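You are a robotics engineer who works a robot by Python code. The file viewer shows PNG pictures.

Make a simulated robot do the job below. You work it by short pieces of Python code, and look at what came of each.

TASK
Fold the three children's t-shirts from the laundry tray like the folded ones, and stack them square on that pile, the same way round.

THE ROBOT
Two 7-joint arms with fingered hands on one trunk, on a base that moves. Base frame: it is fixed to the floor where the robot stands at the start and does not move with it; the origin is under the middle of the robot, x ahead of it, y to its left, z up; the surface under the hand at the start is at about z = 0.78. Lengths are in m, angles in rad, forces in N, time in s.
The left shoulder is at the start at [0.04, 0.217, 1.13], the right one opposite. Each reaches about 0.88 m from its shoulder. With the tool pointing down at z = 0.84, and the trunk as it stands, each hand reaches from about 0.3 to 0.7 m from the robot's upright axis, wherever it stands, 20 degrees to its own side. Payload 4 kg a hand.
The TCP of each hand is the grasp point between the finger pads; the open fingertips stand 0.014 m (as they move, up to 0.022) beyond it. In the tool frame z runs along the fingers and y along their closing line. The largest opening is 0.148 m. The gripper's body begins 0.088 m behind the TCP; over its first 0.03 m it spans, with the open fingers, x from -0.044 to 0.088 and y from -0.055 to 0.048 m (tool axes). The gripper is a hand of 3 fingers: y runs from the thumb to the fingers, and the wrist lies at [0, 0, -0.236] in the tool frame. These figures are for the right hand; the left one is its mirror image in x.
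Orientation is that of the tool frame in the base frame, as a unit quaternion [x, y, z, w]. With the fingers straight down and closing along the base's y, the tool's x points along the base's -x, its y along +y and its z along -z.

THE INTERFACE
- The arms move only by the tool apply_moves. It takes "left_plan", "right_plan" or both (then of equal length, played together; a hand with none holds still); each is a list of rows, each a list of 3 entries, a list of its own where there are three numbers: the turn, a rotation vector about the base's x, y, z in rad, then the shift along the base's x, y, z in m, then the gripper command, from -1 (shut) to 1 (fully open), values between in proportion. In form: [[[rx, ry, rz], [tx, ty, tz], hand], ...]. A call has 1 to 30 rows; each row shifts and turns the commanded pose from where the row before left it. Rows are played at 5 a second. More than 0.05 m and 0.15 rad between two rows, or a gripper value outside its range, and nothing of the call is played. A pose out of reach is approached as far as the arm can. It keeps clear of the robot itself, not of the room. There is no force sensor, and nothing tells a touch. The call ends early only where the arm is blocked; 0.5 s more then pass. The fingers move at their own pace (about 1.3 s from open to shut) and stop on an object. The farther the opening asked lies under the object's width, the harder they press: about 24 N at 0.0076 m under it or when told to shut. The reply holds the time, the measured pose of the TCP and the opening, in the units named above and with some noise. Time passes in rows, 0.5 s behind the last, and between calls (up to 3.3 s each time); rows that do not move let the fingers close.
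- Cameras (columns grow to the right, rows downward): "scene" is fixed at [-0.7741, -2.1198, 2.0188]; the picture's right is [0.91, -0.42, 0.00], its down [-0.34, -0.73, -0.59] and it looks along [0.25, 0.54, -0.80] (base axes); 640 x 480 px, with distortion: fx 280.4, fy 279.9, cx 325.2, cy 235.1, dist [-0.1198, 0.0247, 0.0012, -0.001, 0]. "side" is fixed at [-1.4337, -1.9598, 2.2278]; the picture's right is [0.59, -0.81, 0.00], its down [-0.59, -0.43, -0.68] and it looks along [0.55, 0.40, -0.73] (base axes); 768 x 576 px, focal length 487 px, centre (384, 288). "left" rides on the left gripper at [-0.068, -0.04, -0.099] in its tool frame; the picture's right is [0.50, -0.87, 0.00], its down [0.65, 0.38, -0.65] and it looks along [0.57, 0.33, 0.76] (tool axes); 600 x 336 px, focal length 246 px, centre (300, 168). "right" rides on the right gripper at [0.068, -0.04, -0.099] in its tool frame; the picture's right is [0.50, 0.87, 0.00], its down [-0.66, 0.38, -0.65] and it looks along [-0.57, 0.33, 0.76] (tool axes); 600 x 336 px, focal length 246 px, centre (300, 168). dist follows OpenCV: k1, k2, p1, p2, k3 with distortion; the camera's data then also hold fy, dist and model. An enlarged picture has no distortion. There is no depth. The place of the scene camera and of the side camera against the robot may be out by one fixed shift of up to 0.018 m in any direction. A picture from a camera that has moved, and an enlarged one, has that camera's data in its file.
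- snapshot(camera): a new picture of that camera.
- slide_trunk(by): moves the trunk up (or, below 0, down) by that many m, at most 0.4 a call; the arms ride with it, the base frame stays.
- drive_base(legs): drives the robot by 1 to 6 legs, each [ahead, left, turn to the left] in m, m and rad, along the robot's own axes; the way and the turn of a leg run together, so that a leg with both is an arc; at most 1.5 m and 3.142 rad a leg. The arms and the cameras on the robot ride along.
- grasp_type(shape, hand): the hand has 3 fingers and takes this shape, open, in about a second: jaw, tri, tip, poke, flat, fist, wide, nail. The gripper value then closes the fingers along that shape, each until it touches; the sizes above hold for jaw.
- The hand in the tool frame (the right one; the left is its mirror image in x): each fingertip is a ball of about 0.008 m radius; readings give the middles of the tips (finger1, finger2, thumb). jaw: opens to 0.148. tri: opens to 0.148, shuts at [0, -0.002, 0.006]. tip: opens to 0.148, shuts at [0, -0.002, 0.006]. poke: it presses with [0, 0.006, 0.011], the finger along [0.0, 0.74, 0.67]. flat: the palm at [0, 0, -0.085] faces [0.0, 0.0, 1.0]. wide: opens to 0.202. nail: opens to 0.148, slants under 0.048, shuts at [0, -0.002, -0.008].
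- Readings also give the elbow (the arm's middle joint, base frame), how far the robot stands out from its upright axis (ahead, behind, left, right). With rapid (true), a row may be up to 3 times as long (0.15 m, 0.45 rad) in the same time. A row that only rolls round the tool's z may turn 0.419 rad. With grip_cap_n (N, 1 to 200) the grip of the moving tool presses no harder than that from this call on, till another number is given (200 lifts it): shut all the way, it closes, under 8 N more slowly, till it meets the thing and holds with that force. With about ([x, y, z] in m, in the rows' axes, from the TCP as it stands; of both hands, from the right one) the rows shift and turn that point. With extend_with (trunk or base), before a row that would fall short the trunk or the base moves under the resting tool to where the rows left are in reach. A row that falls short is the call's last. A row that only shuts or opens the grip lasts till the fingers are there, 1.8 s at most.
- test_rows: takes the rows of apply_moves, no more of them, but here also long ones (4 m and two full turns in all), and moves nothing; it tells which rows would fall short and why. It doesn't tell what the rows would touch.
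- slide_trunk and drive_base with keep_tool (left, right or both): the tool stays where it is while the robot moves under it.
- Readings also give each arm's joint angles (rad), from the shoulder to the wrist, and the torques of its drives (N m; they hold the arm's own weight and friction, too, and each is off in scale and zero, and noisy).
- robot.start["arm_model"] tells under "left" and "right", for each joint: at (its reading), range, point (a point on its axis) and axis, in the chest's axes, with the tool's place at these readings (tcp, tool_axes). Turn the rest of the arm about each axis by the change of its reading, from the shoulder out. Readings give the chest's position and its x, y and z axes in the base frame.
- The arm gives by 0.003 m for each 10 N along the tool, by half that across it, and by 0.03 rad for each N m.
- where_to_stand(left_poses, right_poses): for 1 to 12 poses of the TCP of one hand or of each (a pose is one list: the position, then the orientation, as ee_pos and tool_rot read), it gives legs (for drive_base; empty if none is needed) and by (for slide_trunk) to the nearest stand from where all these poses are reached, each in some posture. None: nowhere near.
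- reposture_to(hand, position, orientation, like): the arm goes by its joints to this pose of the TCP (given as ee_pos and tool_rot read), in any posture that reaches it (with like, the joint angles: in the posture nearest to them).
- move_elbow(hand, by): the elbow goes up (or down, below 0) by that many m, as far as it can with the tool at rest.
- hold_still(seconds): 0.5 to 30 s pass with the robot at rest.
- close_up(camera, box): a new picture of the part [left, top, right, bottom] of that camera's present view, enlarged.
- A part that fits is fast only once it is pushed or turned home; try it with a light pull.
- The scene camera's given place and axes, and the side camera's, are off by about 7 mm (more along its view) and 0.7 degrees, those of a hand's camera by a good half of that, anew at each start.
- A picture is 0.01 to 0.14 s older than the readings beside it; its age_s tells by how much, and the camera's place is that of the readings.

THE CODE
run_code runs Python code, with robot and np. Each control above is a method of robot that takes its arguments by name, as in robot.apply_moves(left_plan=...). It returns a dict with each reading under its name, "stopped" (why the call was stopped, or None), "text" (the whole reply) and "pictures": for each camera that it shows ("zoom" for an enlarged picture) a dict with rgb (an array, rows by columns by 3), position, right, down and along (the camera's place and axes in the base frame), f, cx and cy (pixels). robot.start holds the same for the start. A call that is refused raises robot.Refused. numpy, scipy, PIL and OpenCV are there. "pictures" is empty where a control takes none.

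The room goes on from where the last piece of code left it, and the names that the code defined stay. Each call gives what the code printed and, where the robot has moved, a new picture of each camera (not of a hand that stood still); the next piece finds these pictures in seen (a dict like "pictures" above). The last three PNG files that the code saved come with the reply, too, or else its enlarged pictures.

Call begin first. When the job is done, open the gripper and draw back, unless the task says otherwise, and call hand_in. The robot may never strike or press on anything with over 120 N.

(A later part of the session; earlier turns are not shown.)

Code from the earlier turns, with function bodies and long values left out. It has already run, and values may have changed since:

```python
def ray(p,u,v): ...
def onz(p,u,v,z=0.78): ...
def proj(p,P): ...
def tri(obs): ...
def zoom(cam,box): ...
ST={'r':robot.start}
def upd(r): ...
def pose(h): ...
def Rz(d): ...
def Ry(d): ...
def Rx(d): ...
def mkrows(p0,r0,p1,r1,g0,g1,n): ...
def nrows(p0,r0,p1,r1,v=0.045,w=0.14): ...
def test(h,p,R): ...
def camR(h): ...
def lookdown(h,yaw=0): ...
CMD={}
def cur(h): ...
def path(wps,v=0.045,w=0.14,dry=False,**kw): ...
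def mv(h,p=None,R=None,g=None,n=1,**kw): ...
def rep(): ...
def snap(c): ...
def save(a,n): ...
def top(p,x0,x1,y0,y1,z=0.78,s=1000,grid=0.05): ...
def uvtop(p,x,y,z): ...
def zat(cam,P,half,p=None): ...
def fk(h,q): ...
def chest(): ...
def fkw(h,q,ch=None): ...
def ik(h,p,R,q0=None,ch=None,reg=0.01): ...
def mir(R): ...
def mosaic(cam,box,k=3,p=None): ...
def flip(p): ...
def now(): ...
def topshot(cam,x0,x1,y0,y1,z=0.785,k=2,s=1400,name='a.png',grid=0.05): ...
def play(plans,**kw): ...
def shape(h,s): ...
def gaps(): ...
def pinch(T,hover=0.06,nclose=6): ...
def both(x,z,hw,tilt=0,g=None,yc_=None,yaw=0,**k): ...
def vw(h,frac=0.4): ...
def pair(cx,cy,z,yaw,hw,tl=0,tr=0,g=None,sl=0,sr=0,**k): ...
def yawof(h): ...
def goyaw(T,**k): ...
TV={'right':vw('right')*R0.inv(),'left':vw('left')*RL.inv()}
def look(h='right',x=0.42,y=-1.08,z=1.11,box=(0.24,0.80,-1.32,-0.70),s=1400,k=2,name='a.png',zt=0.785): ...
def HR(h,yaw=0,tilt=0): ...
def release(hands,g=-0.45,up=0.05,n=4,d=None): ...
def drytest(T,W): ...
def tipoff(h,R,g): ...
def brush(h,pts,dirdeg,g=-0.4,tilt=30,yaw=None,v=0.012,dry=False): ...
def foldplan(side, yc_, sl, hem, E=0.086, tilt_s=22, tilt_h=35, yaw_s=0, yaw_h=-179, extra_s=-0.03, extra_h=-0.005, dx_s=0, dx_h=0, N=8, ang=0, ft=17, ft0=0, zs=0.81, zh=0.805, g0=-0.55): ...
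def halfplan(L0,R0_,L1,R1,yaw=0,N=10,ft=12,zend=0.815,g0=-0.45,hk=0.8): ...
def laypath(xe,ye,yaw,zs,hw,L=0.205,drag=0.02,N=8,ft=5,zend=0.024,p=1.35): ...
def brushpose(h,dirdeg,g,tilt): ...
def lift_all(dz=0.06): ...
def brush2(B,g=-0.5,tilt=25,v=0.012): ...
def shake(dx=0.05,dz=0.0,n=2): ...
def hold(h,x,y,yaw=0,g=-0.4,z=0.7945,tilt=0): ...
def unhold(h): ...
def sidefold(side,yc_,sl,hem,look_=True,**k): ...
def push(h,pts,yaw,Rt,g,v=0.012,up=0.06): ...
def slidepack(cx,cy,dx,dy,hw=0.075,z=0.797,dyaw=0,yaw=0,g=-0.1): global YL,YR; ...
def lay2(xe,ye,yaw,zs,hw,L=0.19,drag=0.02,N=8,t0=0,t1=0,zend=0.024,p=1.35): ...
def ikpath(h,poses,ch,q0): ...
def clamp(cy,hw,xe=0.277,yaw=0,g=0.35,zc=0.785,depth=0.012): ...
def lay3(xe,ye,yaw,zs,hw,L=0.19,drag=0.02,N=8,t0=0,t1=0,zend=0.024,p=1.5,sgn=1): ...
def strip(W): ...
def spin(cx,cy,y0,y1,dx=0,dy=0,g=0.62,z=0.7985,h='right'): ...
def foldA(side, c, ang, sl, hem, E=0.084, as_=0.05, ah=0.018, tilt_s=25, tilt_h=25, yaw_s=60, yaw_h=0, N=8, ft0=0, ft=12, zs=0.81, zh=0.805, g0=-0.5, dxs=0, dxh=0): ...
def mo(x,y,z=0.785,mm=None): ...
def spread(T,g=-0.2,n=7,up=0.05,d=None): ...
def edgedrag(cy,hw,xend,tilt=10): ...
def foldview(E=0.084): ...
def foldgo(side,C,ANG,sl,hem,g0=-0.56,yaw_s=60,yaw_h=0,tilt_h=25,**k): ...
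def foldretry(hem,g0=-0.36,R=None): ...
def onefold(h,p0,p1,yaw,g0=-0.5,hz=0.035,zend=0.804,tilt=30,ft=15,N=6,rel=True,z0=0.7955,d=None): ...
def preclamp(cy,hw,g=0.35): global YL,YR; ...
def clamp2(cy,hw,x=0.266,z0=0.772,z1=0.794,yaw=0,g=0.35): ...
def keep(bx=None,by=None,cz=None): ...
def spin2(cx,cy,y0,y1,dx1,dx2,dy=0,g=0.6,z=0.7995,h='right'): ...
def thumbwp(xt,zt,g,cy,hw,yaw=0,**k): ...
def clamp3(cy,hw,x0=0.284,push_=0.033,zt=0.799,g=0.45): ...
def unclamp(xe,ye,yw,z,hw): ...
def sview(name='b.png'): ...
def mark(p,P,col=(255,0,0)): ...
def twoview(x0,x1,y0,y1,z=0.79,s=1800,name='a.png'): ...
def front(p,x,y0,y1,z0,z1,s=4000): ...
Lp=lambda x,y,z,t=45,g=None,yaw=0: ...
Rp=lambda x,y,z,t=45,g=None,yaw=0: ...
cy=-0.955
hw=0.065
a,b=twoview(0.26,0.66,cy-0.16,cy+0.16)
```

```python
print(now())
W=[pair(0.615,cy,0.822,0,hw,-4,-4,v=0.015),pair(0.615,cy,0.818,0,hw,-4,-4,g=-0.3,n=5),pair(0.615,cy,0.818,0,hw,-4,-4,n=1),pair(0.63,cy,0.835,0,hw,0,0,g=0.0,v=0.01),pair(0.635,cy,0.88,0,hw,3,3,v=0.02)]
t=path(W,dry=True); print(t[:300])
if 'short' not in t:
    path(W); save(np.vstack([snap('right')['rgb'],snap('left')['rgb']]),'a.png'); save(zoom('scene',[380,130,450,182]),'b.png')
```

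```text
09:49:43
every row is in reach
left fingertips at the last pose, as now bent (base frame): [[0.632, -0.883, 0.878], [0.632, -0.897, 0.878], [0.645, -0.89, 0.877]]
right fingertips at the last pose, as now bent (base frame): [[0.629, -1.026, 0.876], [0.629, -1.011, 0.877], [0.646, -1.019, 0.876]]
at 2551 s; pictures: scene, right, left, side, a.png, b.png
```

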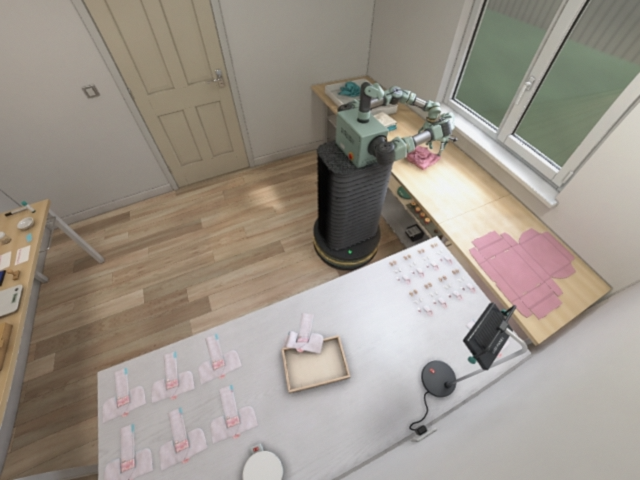

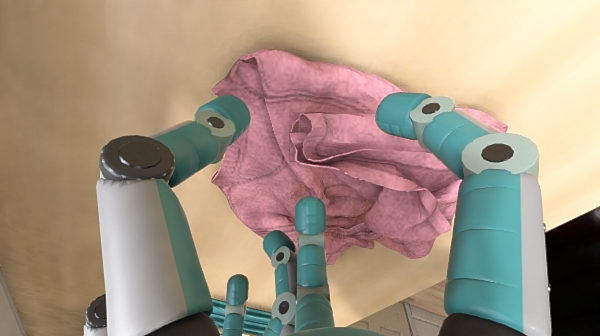

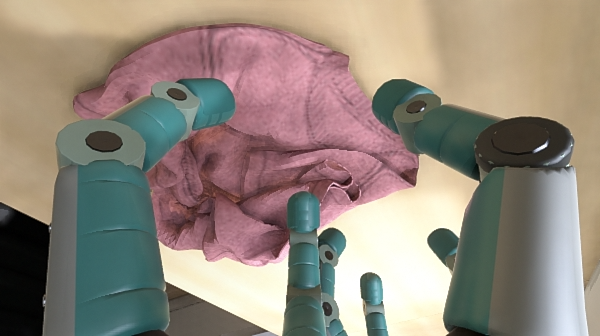

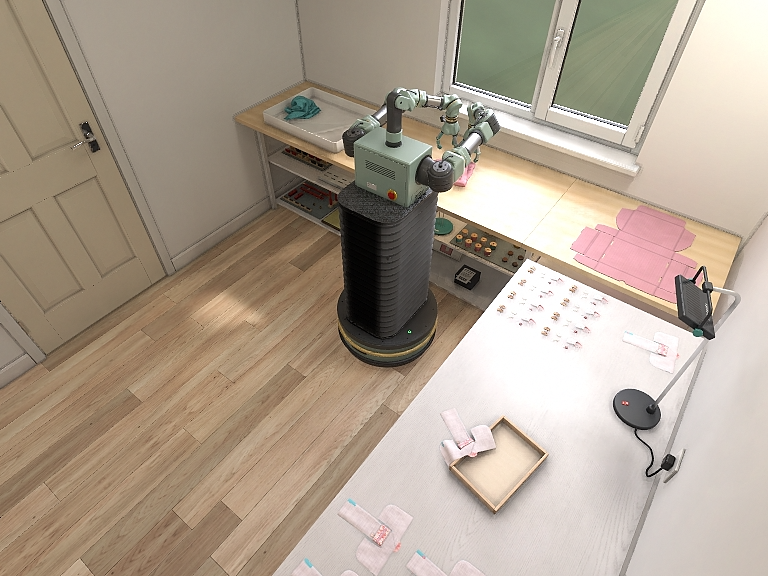

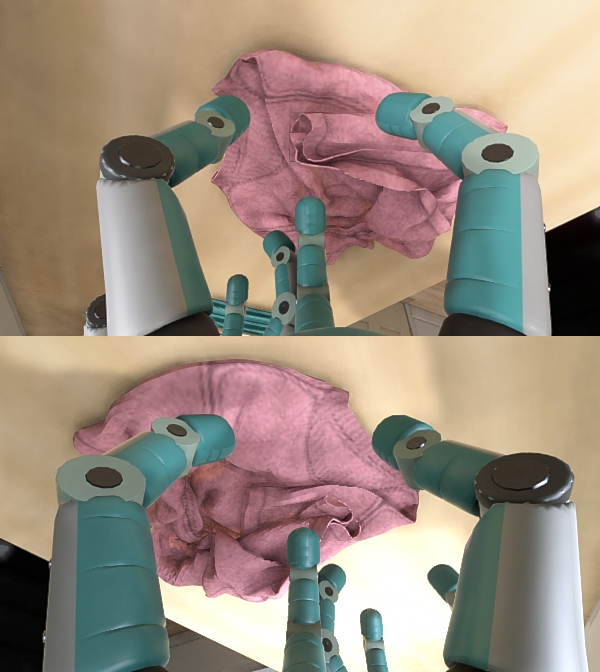

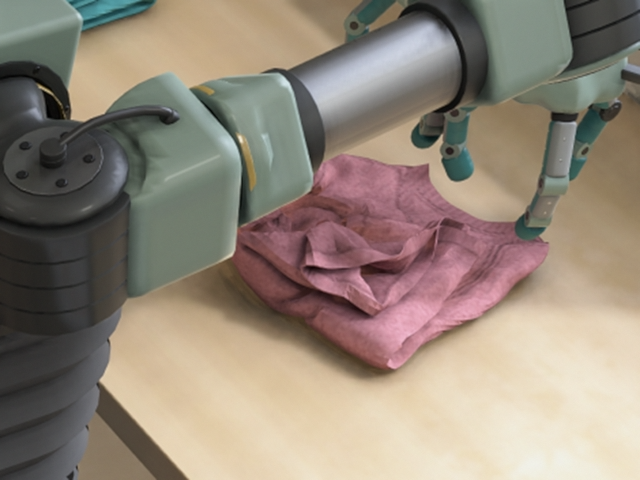

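```python
path([{'left':([0.56,-0.85,1.0],None,None),'right':([0.56,-1.10,1.0],None,None)}])
upd(robot.slide_trunk(by=float(1.18-ST['r']['chest position'][2]))); CMD.clear()
m=look(x=0.43,y=-1.03,box=(0.28,0.70,-1.14,-0.74),s=2400,zt=0.80); print(now())
```

```text
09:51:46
at 2559 s; pictures: scene, right, left, side, a.png
```

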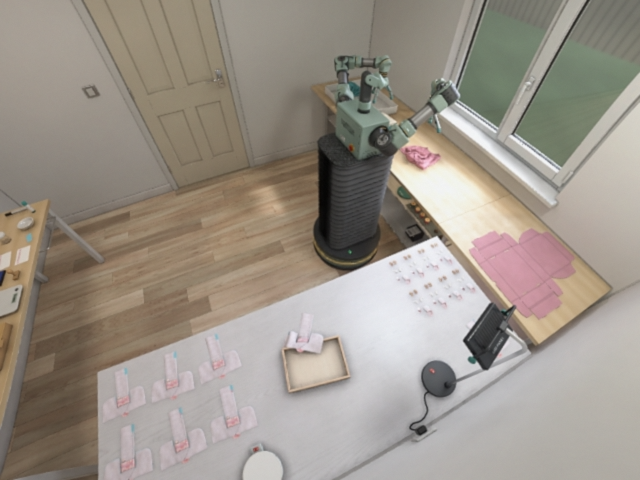

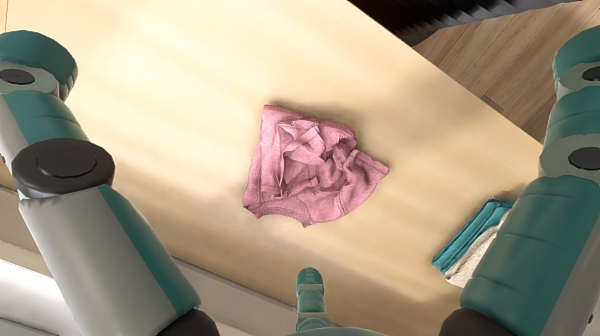

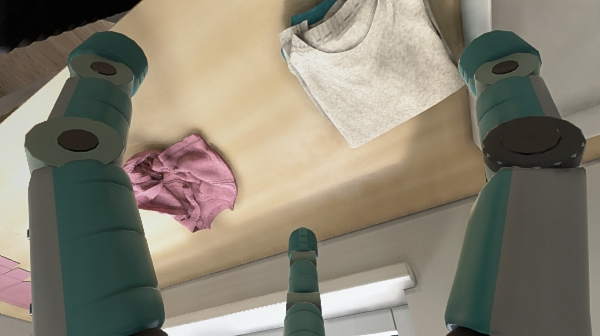

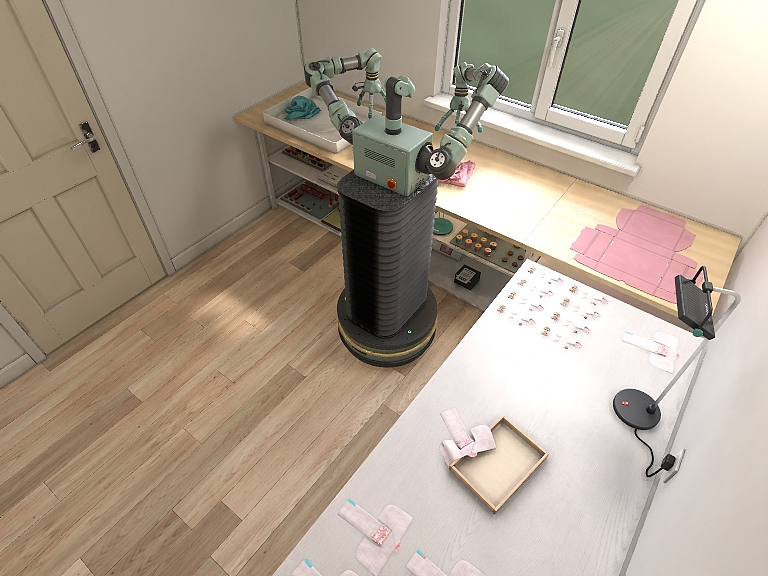

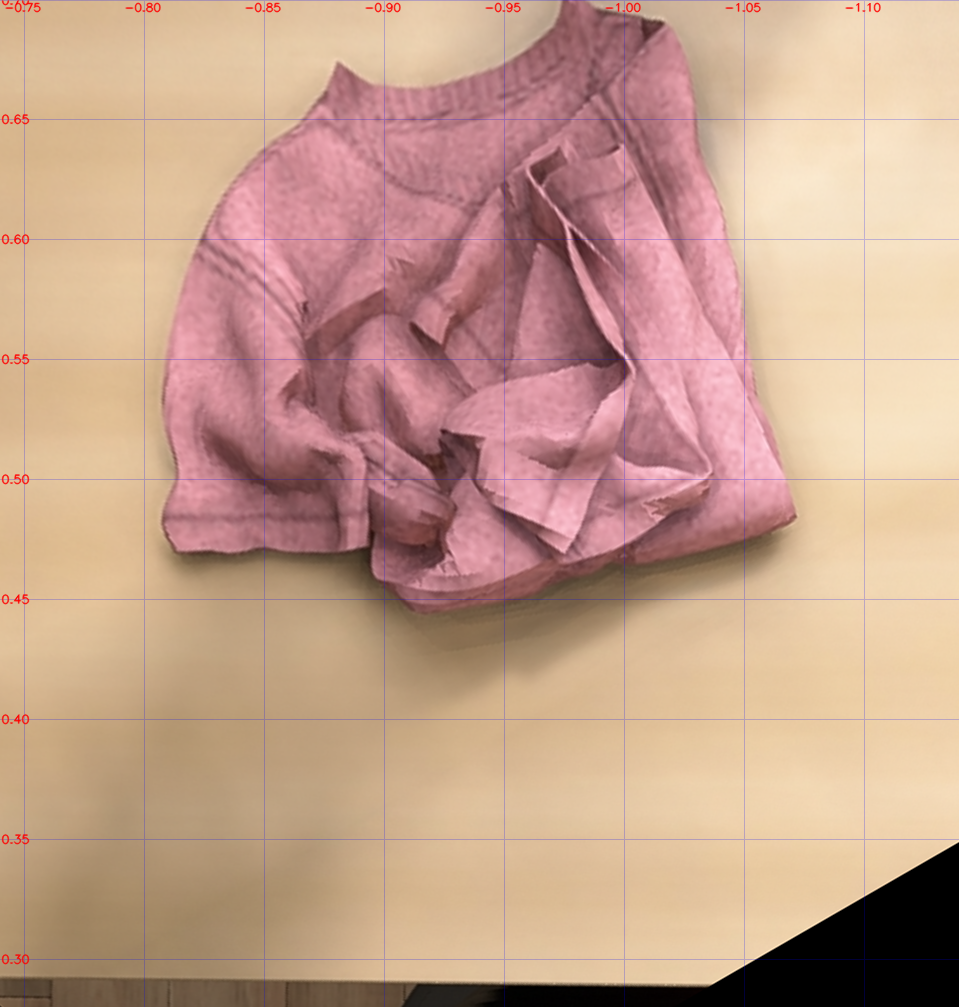

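```python
m=topshot('right',0.43,0.68,-1.07,-0.86,z=0.815,s=4200,k=2,grid=0.025)
pl=zoom('left',[110,120,250,240]); save(pl['rgb'],'b.png'); save(zoom('scene',[398,138,446,174]),'c.png')
```

```text
at 2559 s; pictures: a.png, b.png, c.png
```

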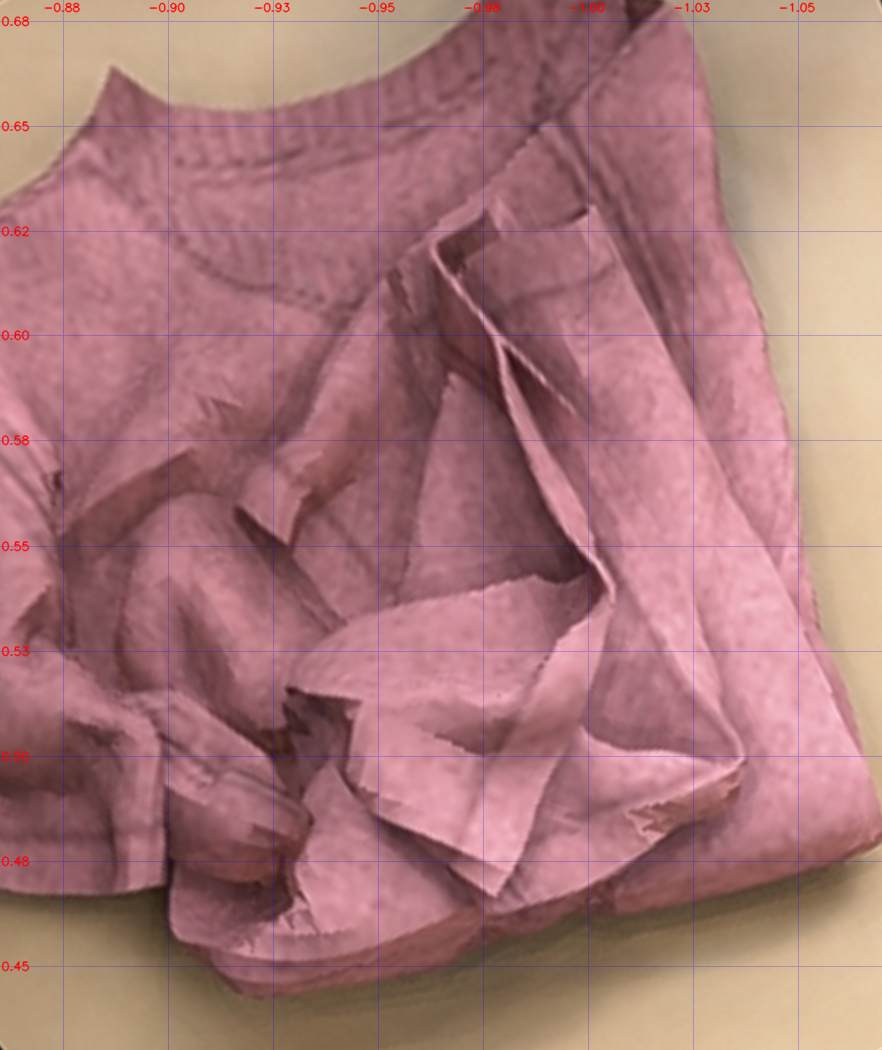

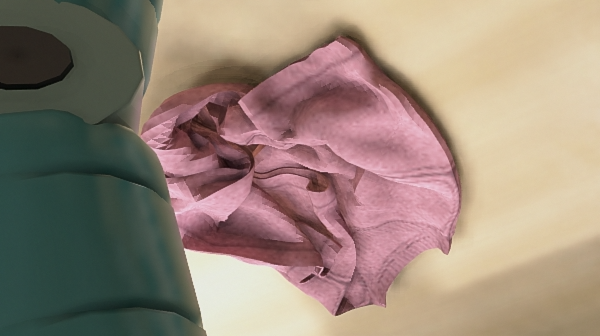

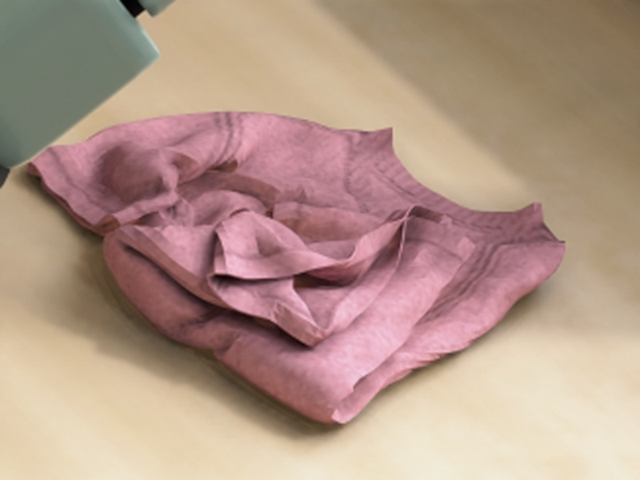

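```python
print(spin2(0.565,-0.95,90,180,-0.03,-0.02,dy=0.06,z=0.801))
goyaw({'right':([0.45,-1.0,1.0],90,None,0.6)})
m=look(x=0.42,y=-1.02,box=(0.32,0.70,-1.08,-0.72),s=2600,zt=0.815); m1=snap('right'); print(now())
```

```text
[0.5646, -0.9492, 0.8047]
True
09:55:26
at 2576 s; pictures: scene, right, side, a.png
```

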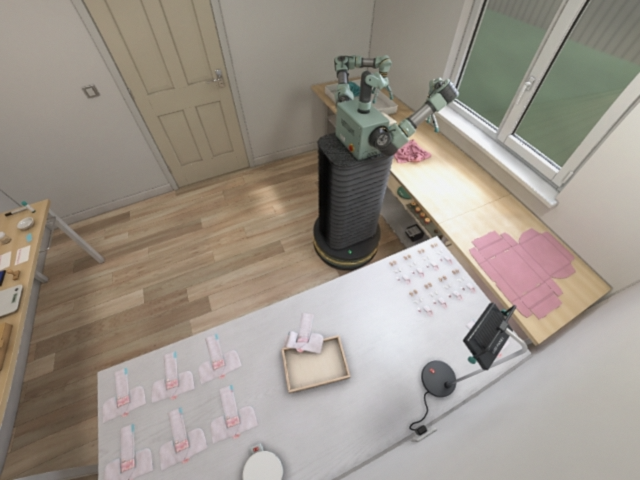

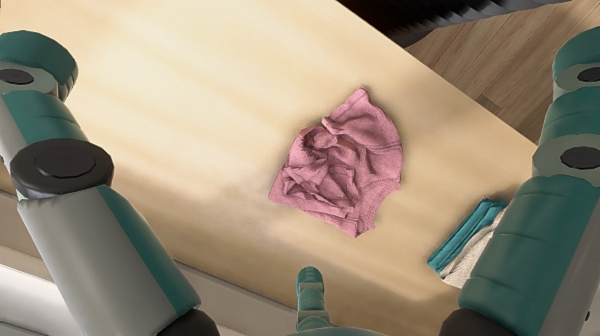

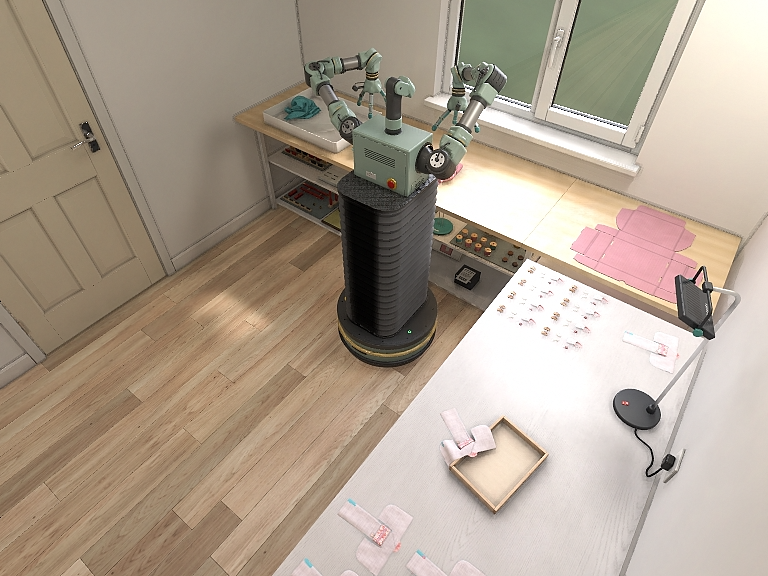

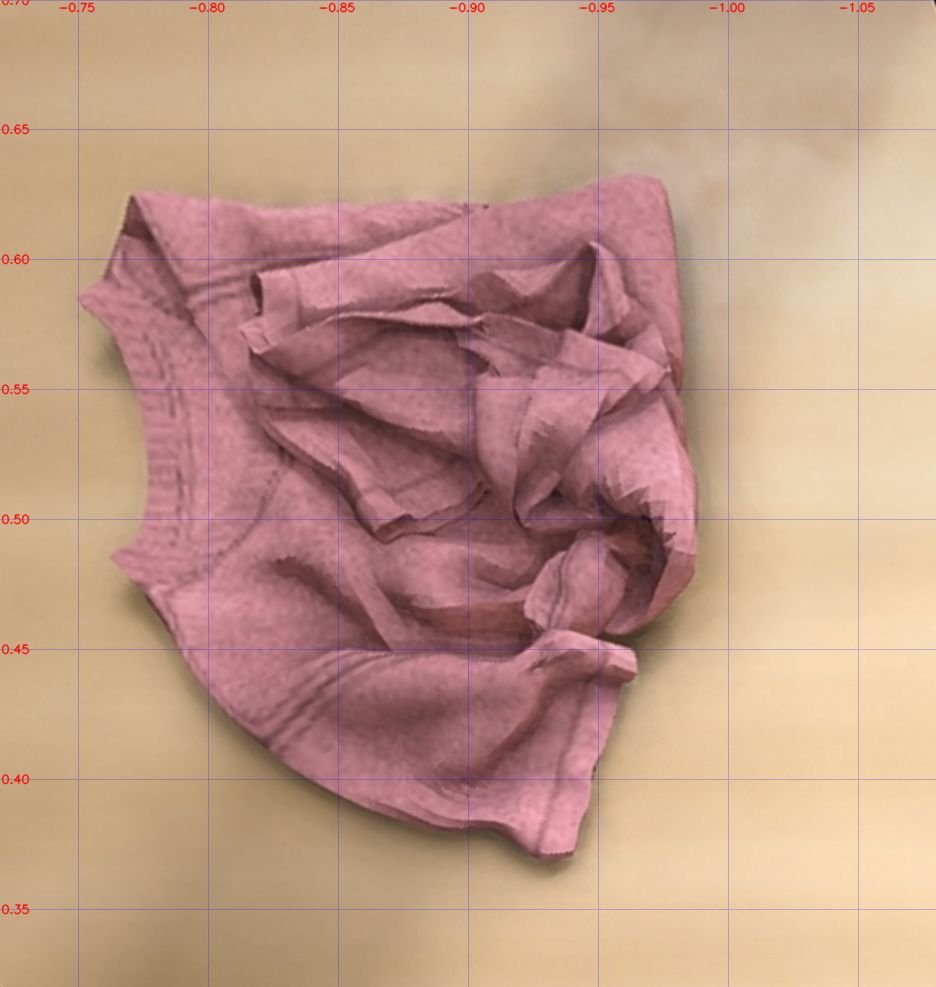

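```python
mA=m
path([{'right':([0.47,-1.16,1.02],None,None)}])
mB=topshot('right',0.46,0.66,-1.04,-0.84,z=0.815,s=4000,k=2,grid=0.025)
print(mA['position'],mB['position'])
```

```text
[ 0.3771 -1.0428  1.229 ] [ 0.4275 -1.1846  1.1364]
at 2578 s; pictures: scene, right, side, a.png
```

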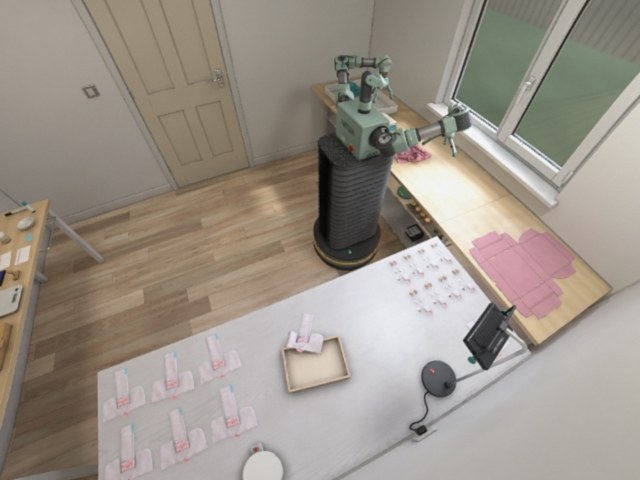

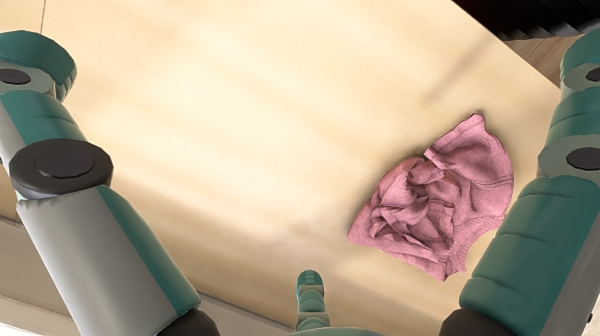

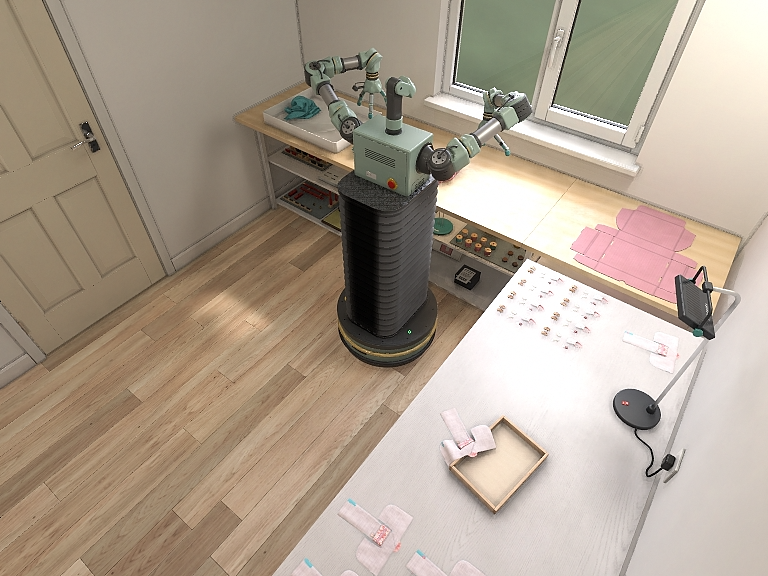

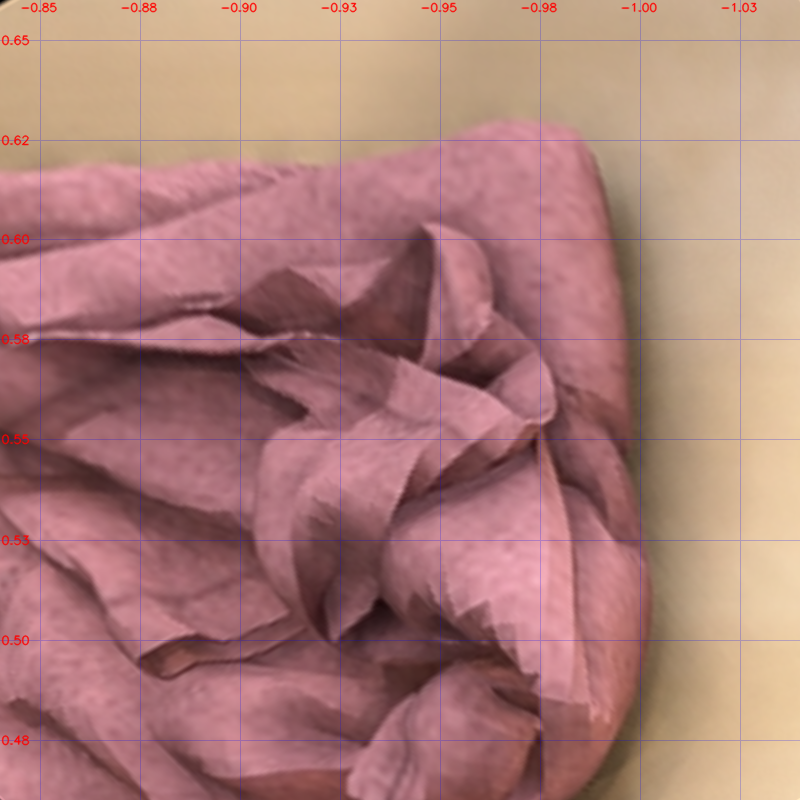

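```python
shape('right','jaw'); YL=0;YR=30
goyaw({'right':([0.553,-0.957,0.92],0,None,-0.5)})
pinch({'right':([0.553,-0.957,0.819],HR('right',0),-0.5)},nclose=6)
path([{'right':([0.54,-0.98,0.88],None,None),'v':0.03}]); print(gaps())
a=snap('right')['rgb']; save(a,'b.png')
if gaps()[1]>0.002:
    path([{'right':([0.46,-1.08,0.90],HR('right',20),None),'v':0.04},{'right':([0.39,-1.19,0.85],HR('right',40),None),'v':0.04},{'right':([0.36,-1.245,0.82],HR('right',40),None),'v':0.03}]); print(gaps())
save(zoom('scene',[385,130,475,195]),'c.png'); print(now())
```

```text
pinch {'right': ([0.5515, -0.9586, 0.821], 0.0174)}
(0.1473, 0.0152)
(0.1473, 0.0151)
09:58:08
at 2590 s; pictures: scene, right, side, b.png, c.png
```

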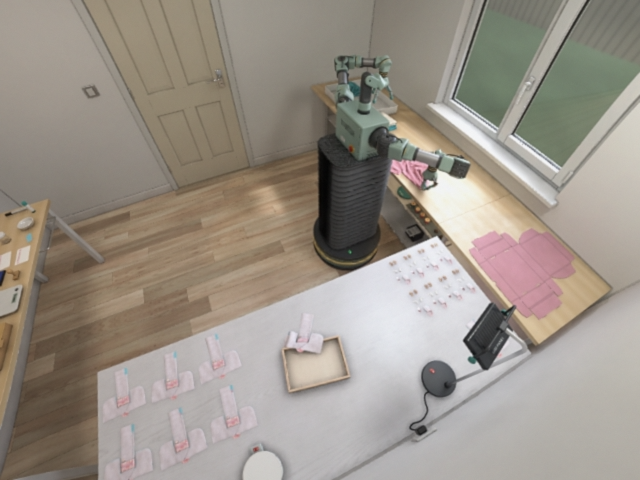

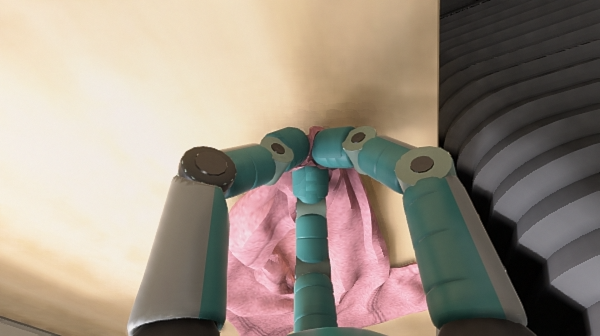

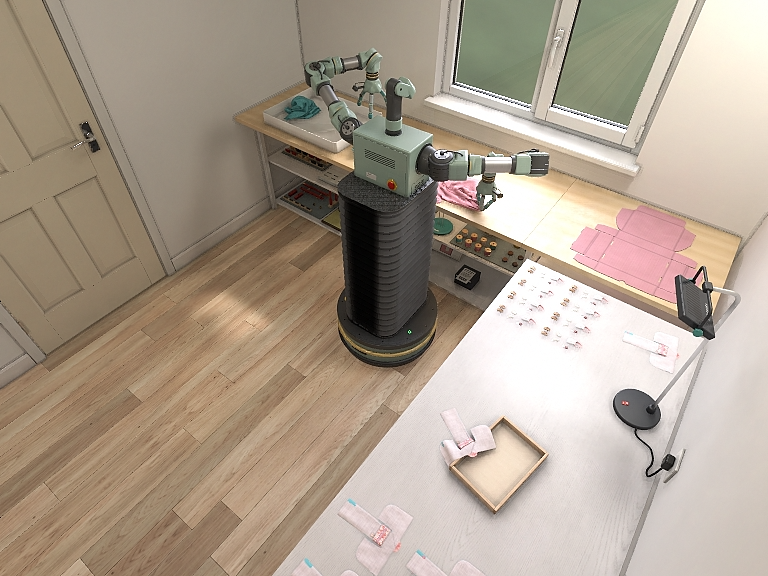

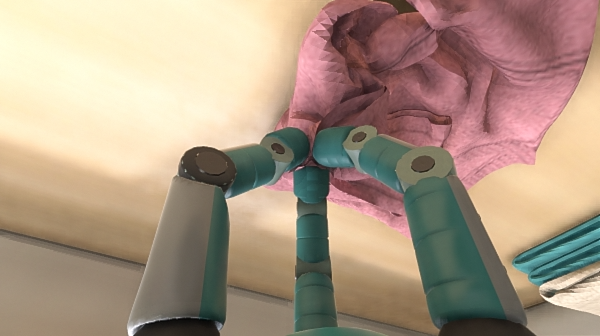

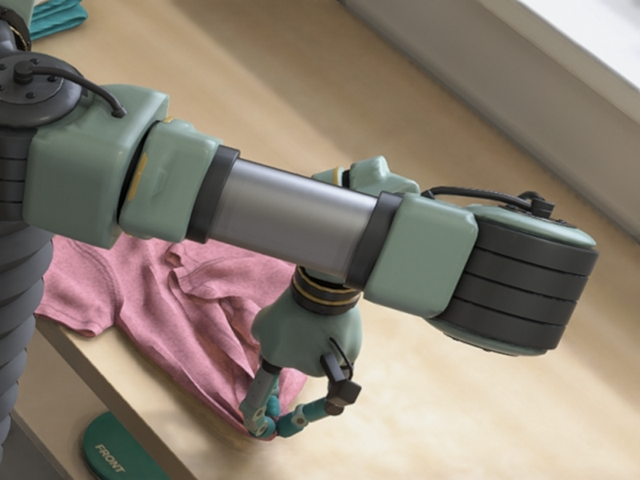

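```python
goyaw({'left':([0.48,-0.97,1.08],0,TV['left'],1)}); shape('left','wide')
mL=topshot('left',0.26,0.72,-1.32,-0.78,z=0.795,s=2000); print(mL['position'],now())
```

```text
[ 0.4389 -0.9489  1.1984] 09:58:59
at 2594 s; pictures: scene, left, side, a.png
```

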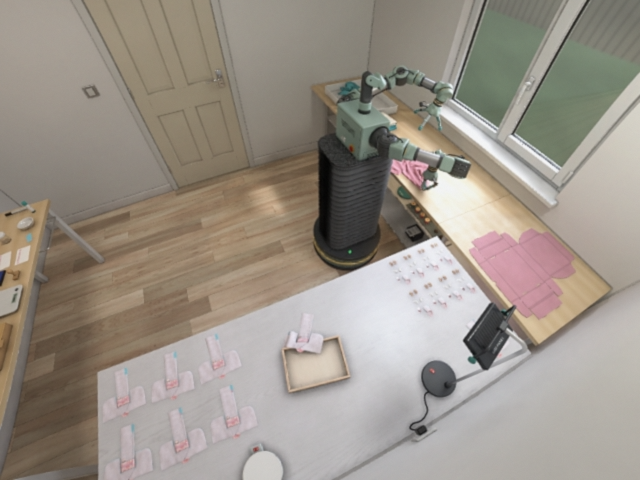

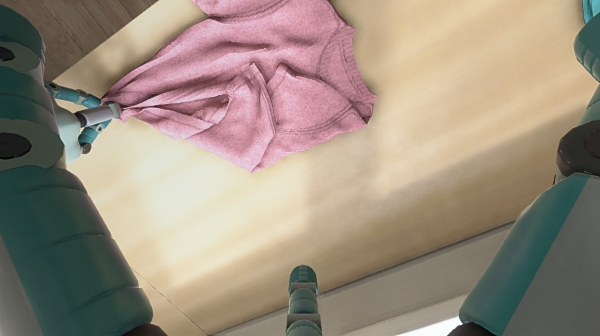

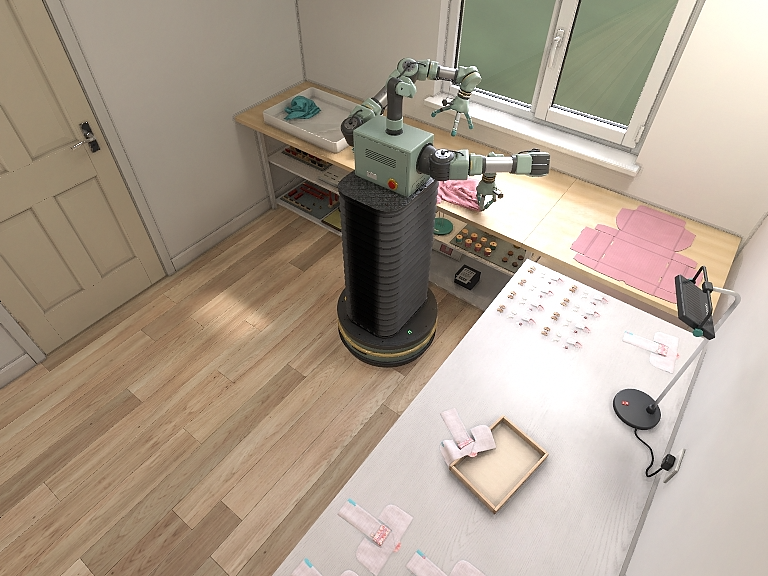

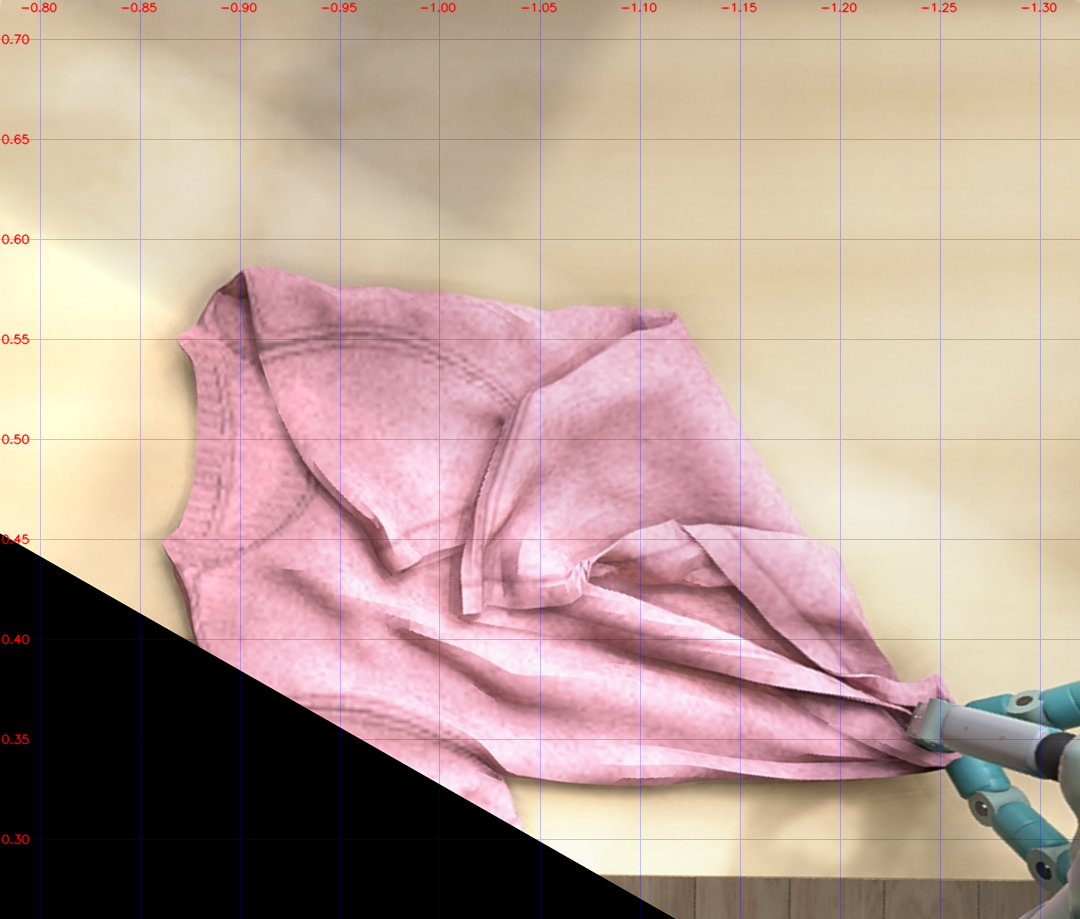

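```python
shape('left','jaw')
goyaw({'left':([0.438,-1.031,0.90],-45,None,-0.56)})
pinch({'left':([0.438,-1.031,0.803],HR('left',-45),-0.56)},nclose=6)
path([{'left':([0.46,-1.03,0.87],None,None),'v':0.03}]); print(gaps())
save(zoom('scene',[385,130,465,190]),'c.png'); print(now())
```

```text
pinch {'left': ([0.4377, -1.0312, 0.8027], 0.0118)}
(0.0099, 0.0151)
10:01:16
at 2604 s; pictures: scene, left, side, c.png
```

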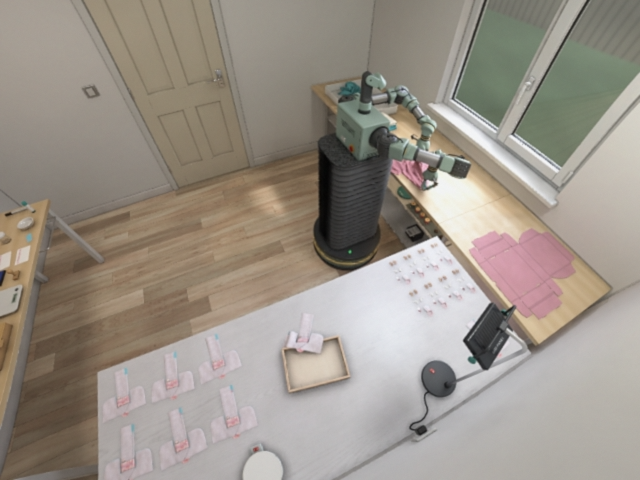

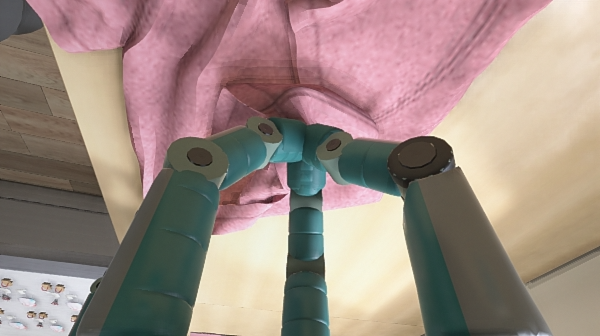

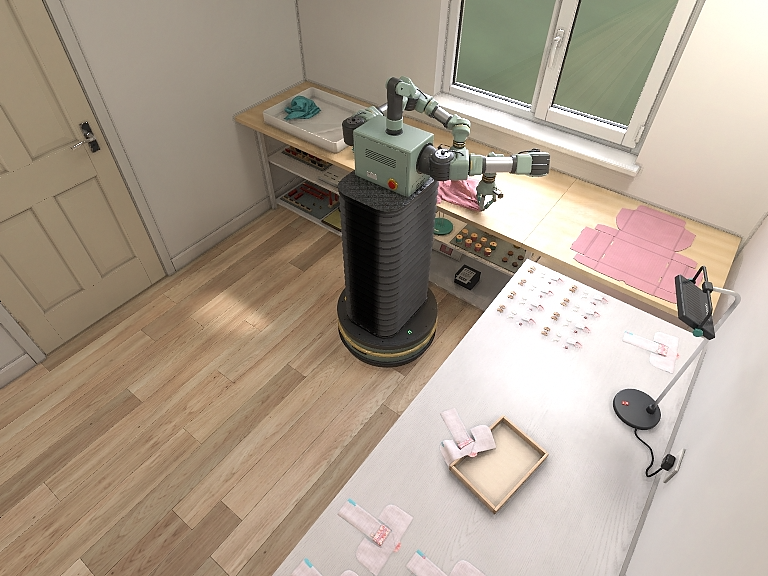

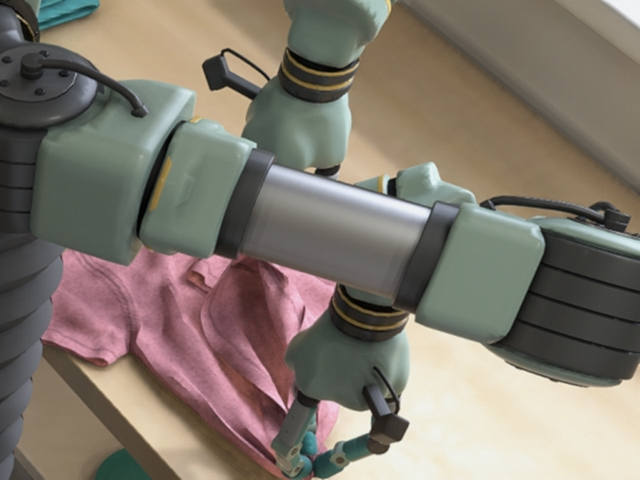

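```python
YL,YR=-30,30; cy=-0.97
W=[{'left':([0.56,-1.08,0.94],None,None),'right':([0.37,-1.22,0.91],None,None),'v':0.04},
   {'left':([0.55,-0.95,1.10],HR('left',-45),None),'right':([0.41,-1.15,1.10],HR('right',25),None)},
   pair(0.45,cy,1.29,0,0.135)]
t=path(W,dry=True); print(t[:300])
if 'short' not in t:
    path(W); shake(); print(gaps())
    save(zoom('side',[400,60,540,200]),'b.png'); save(zoom('scene',[370,80,480,185]),'c.png'); print(now())
```

```text
every row is in reach
left fingertips at the last pose, as now bent (base frame): [[0.445, -0.834, 1.288], [0.453, -0.839, 1.288], [0.452, -0.832, 1.289]]
right fingertips at the last pose, as now bent (base frame): [[0.44, -1.106, 1.288], [0.454, -1.1, 1.288], [0.455, -1.116, 1.286]]
(0.0094, 0.0134)
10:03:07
at 2614 s; pictures: scene, right, left, side, b.png, c.png
```

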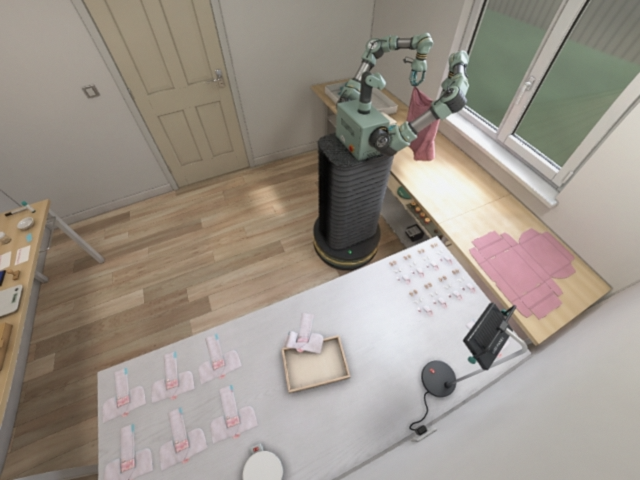

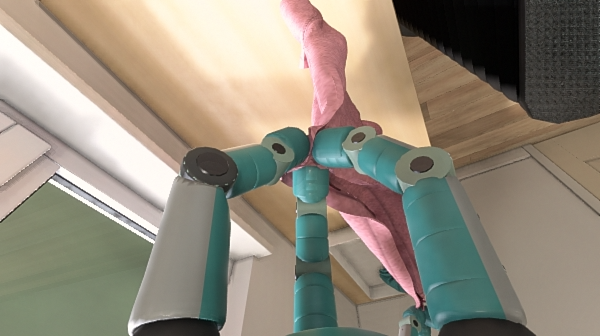

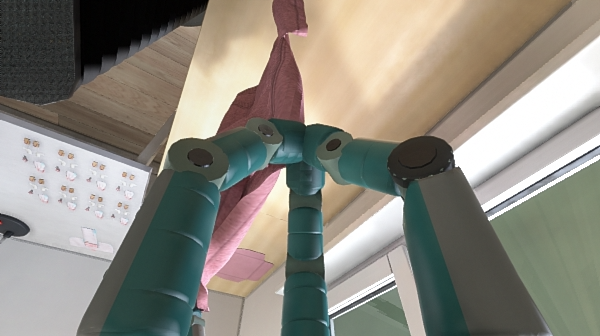

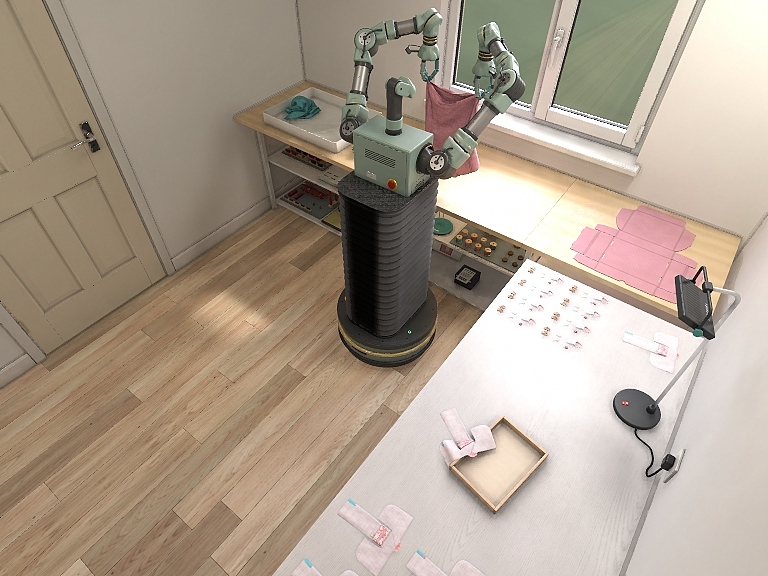

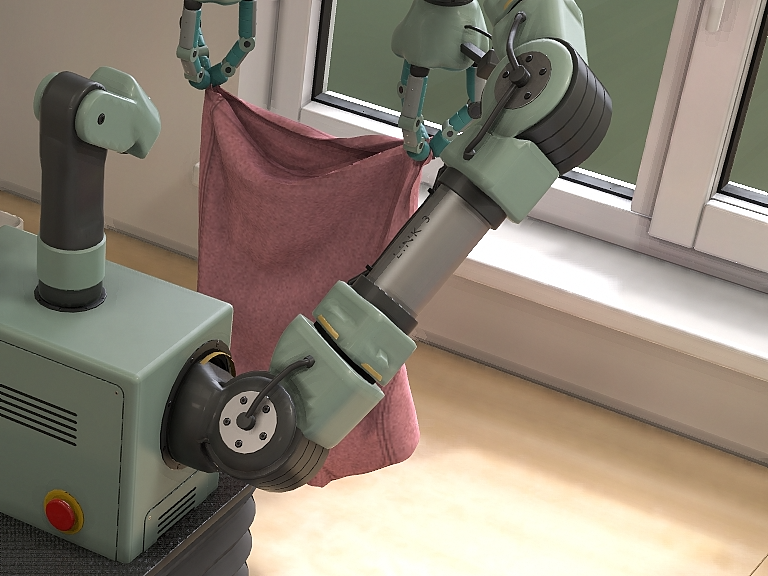

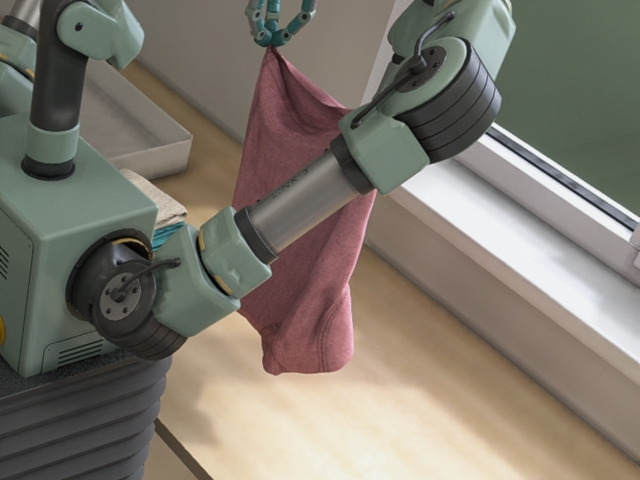

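```python
path([pair(0.45,cy,1.30,0,0.146,v=0.01)]); shake(dx=0.06,n=2); print(gaps())
a=snap('left'); b=snap('right')
save(np.hstack([top(p,0.30,0.62,cy-0.30,cy+0.30,0.92,1100) for p in (a,b)]),'a.png')
save(zoom('scene',[395,115,455,170]),'c.png'); print(now())
```

```text
(0.0012, 0.0134)
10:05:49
at 2625 s; pictures: scene, right, left, side, a.png, c.png
```

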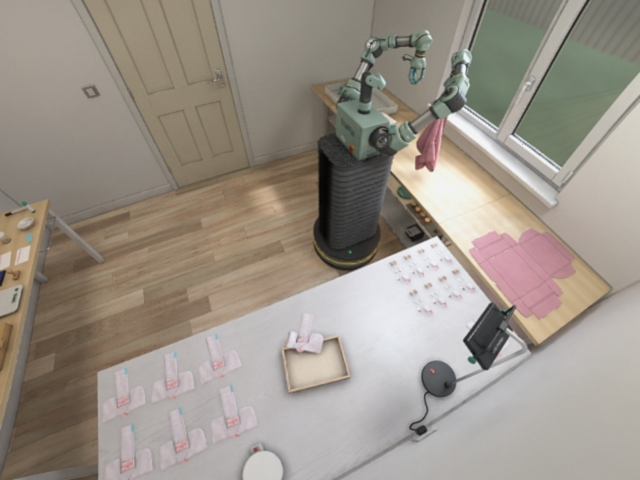

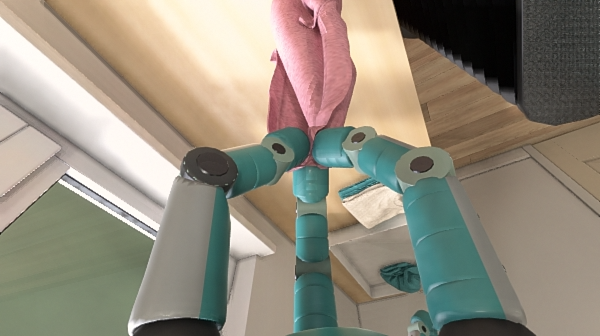

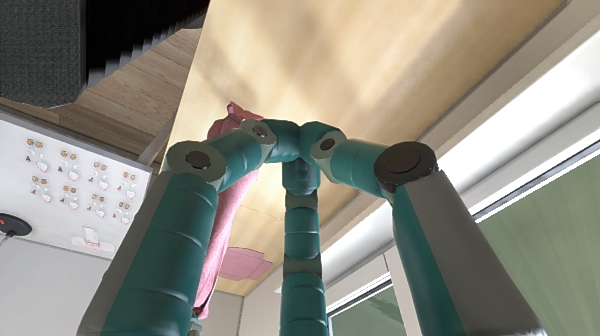

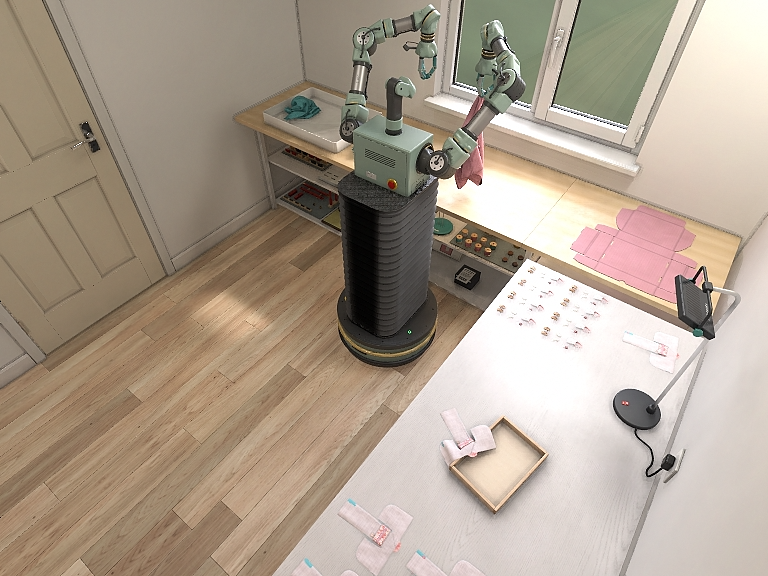

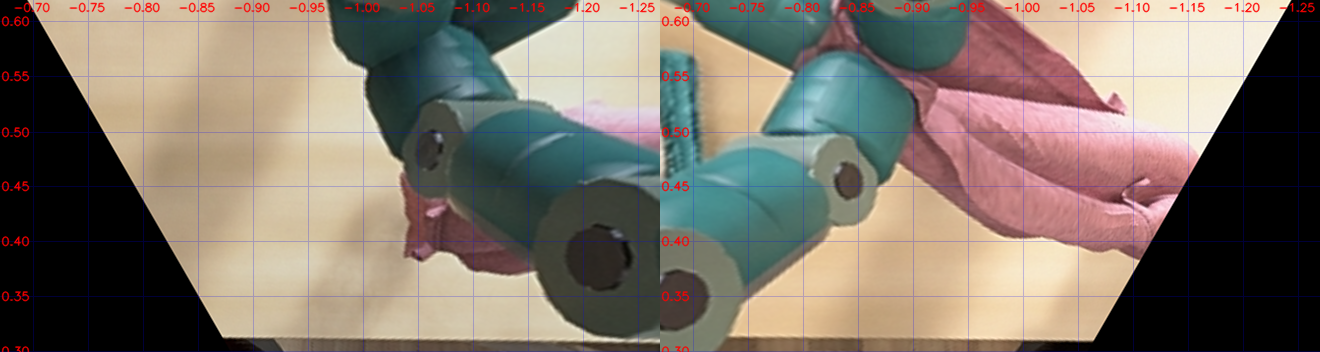

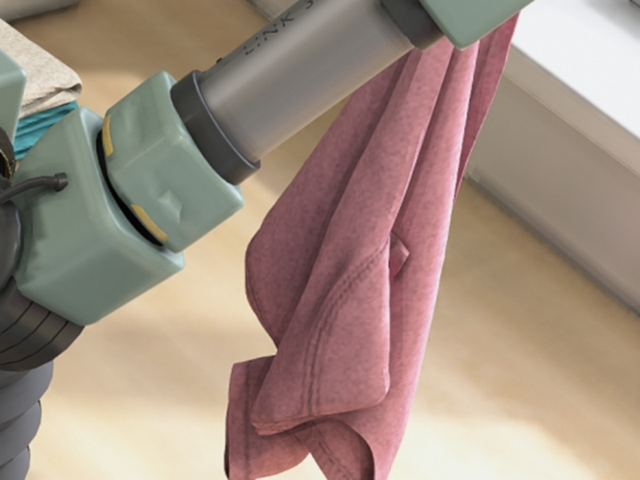

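```python
goyaw({'left':([0.50,-0.85,1.12],-30,Rx(-25),1)})
a=snap('left'); b=snap('right'); save(zoom('left',[150,0,450,250])['rgb'],'a.png'); save(zoom('right',[230,0,390,140])['rgb'],'b.png')
```

```text
at 2632 s; pictures: scene, left, side, a.png, b.png
```

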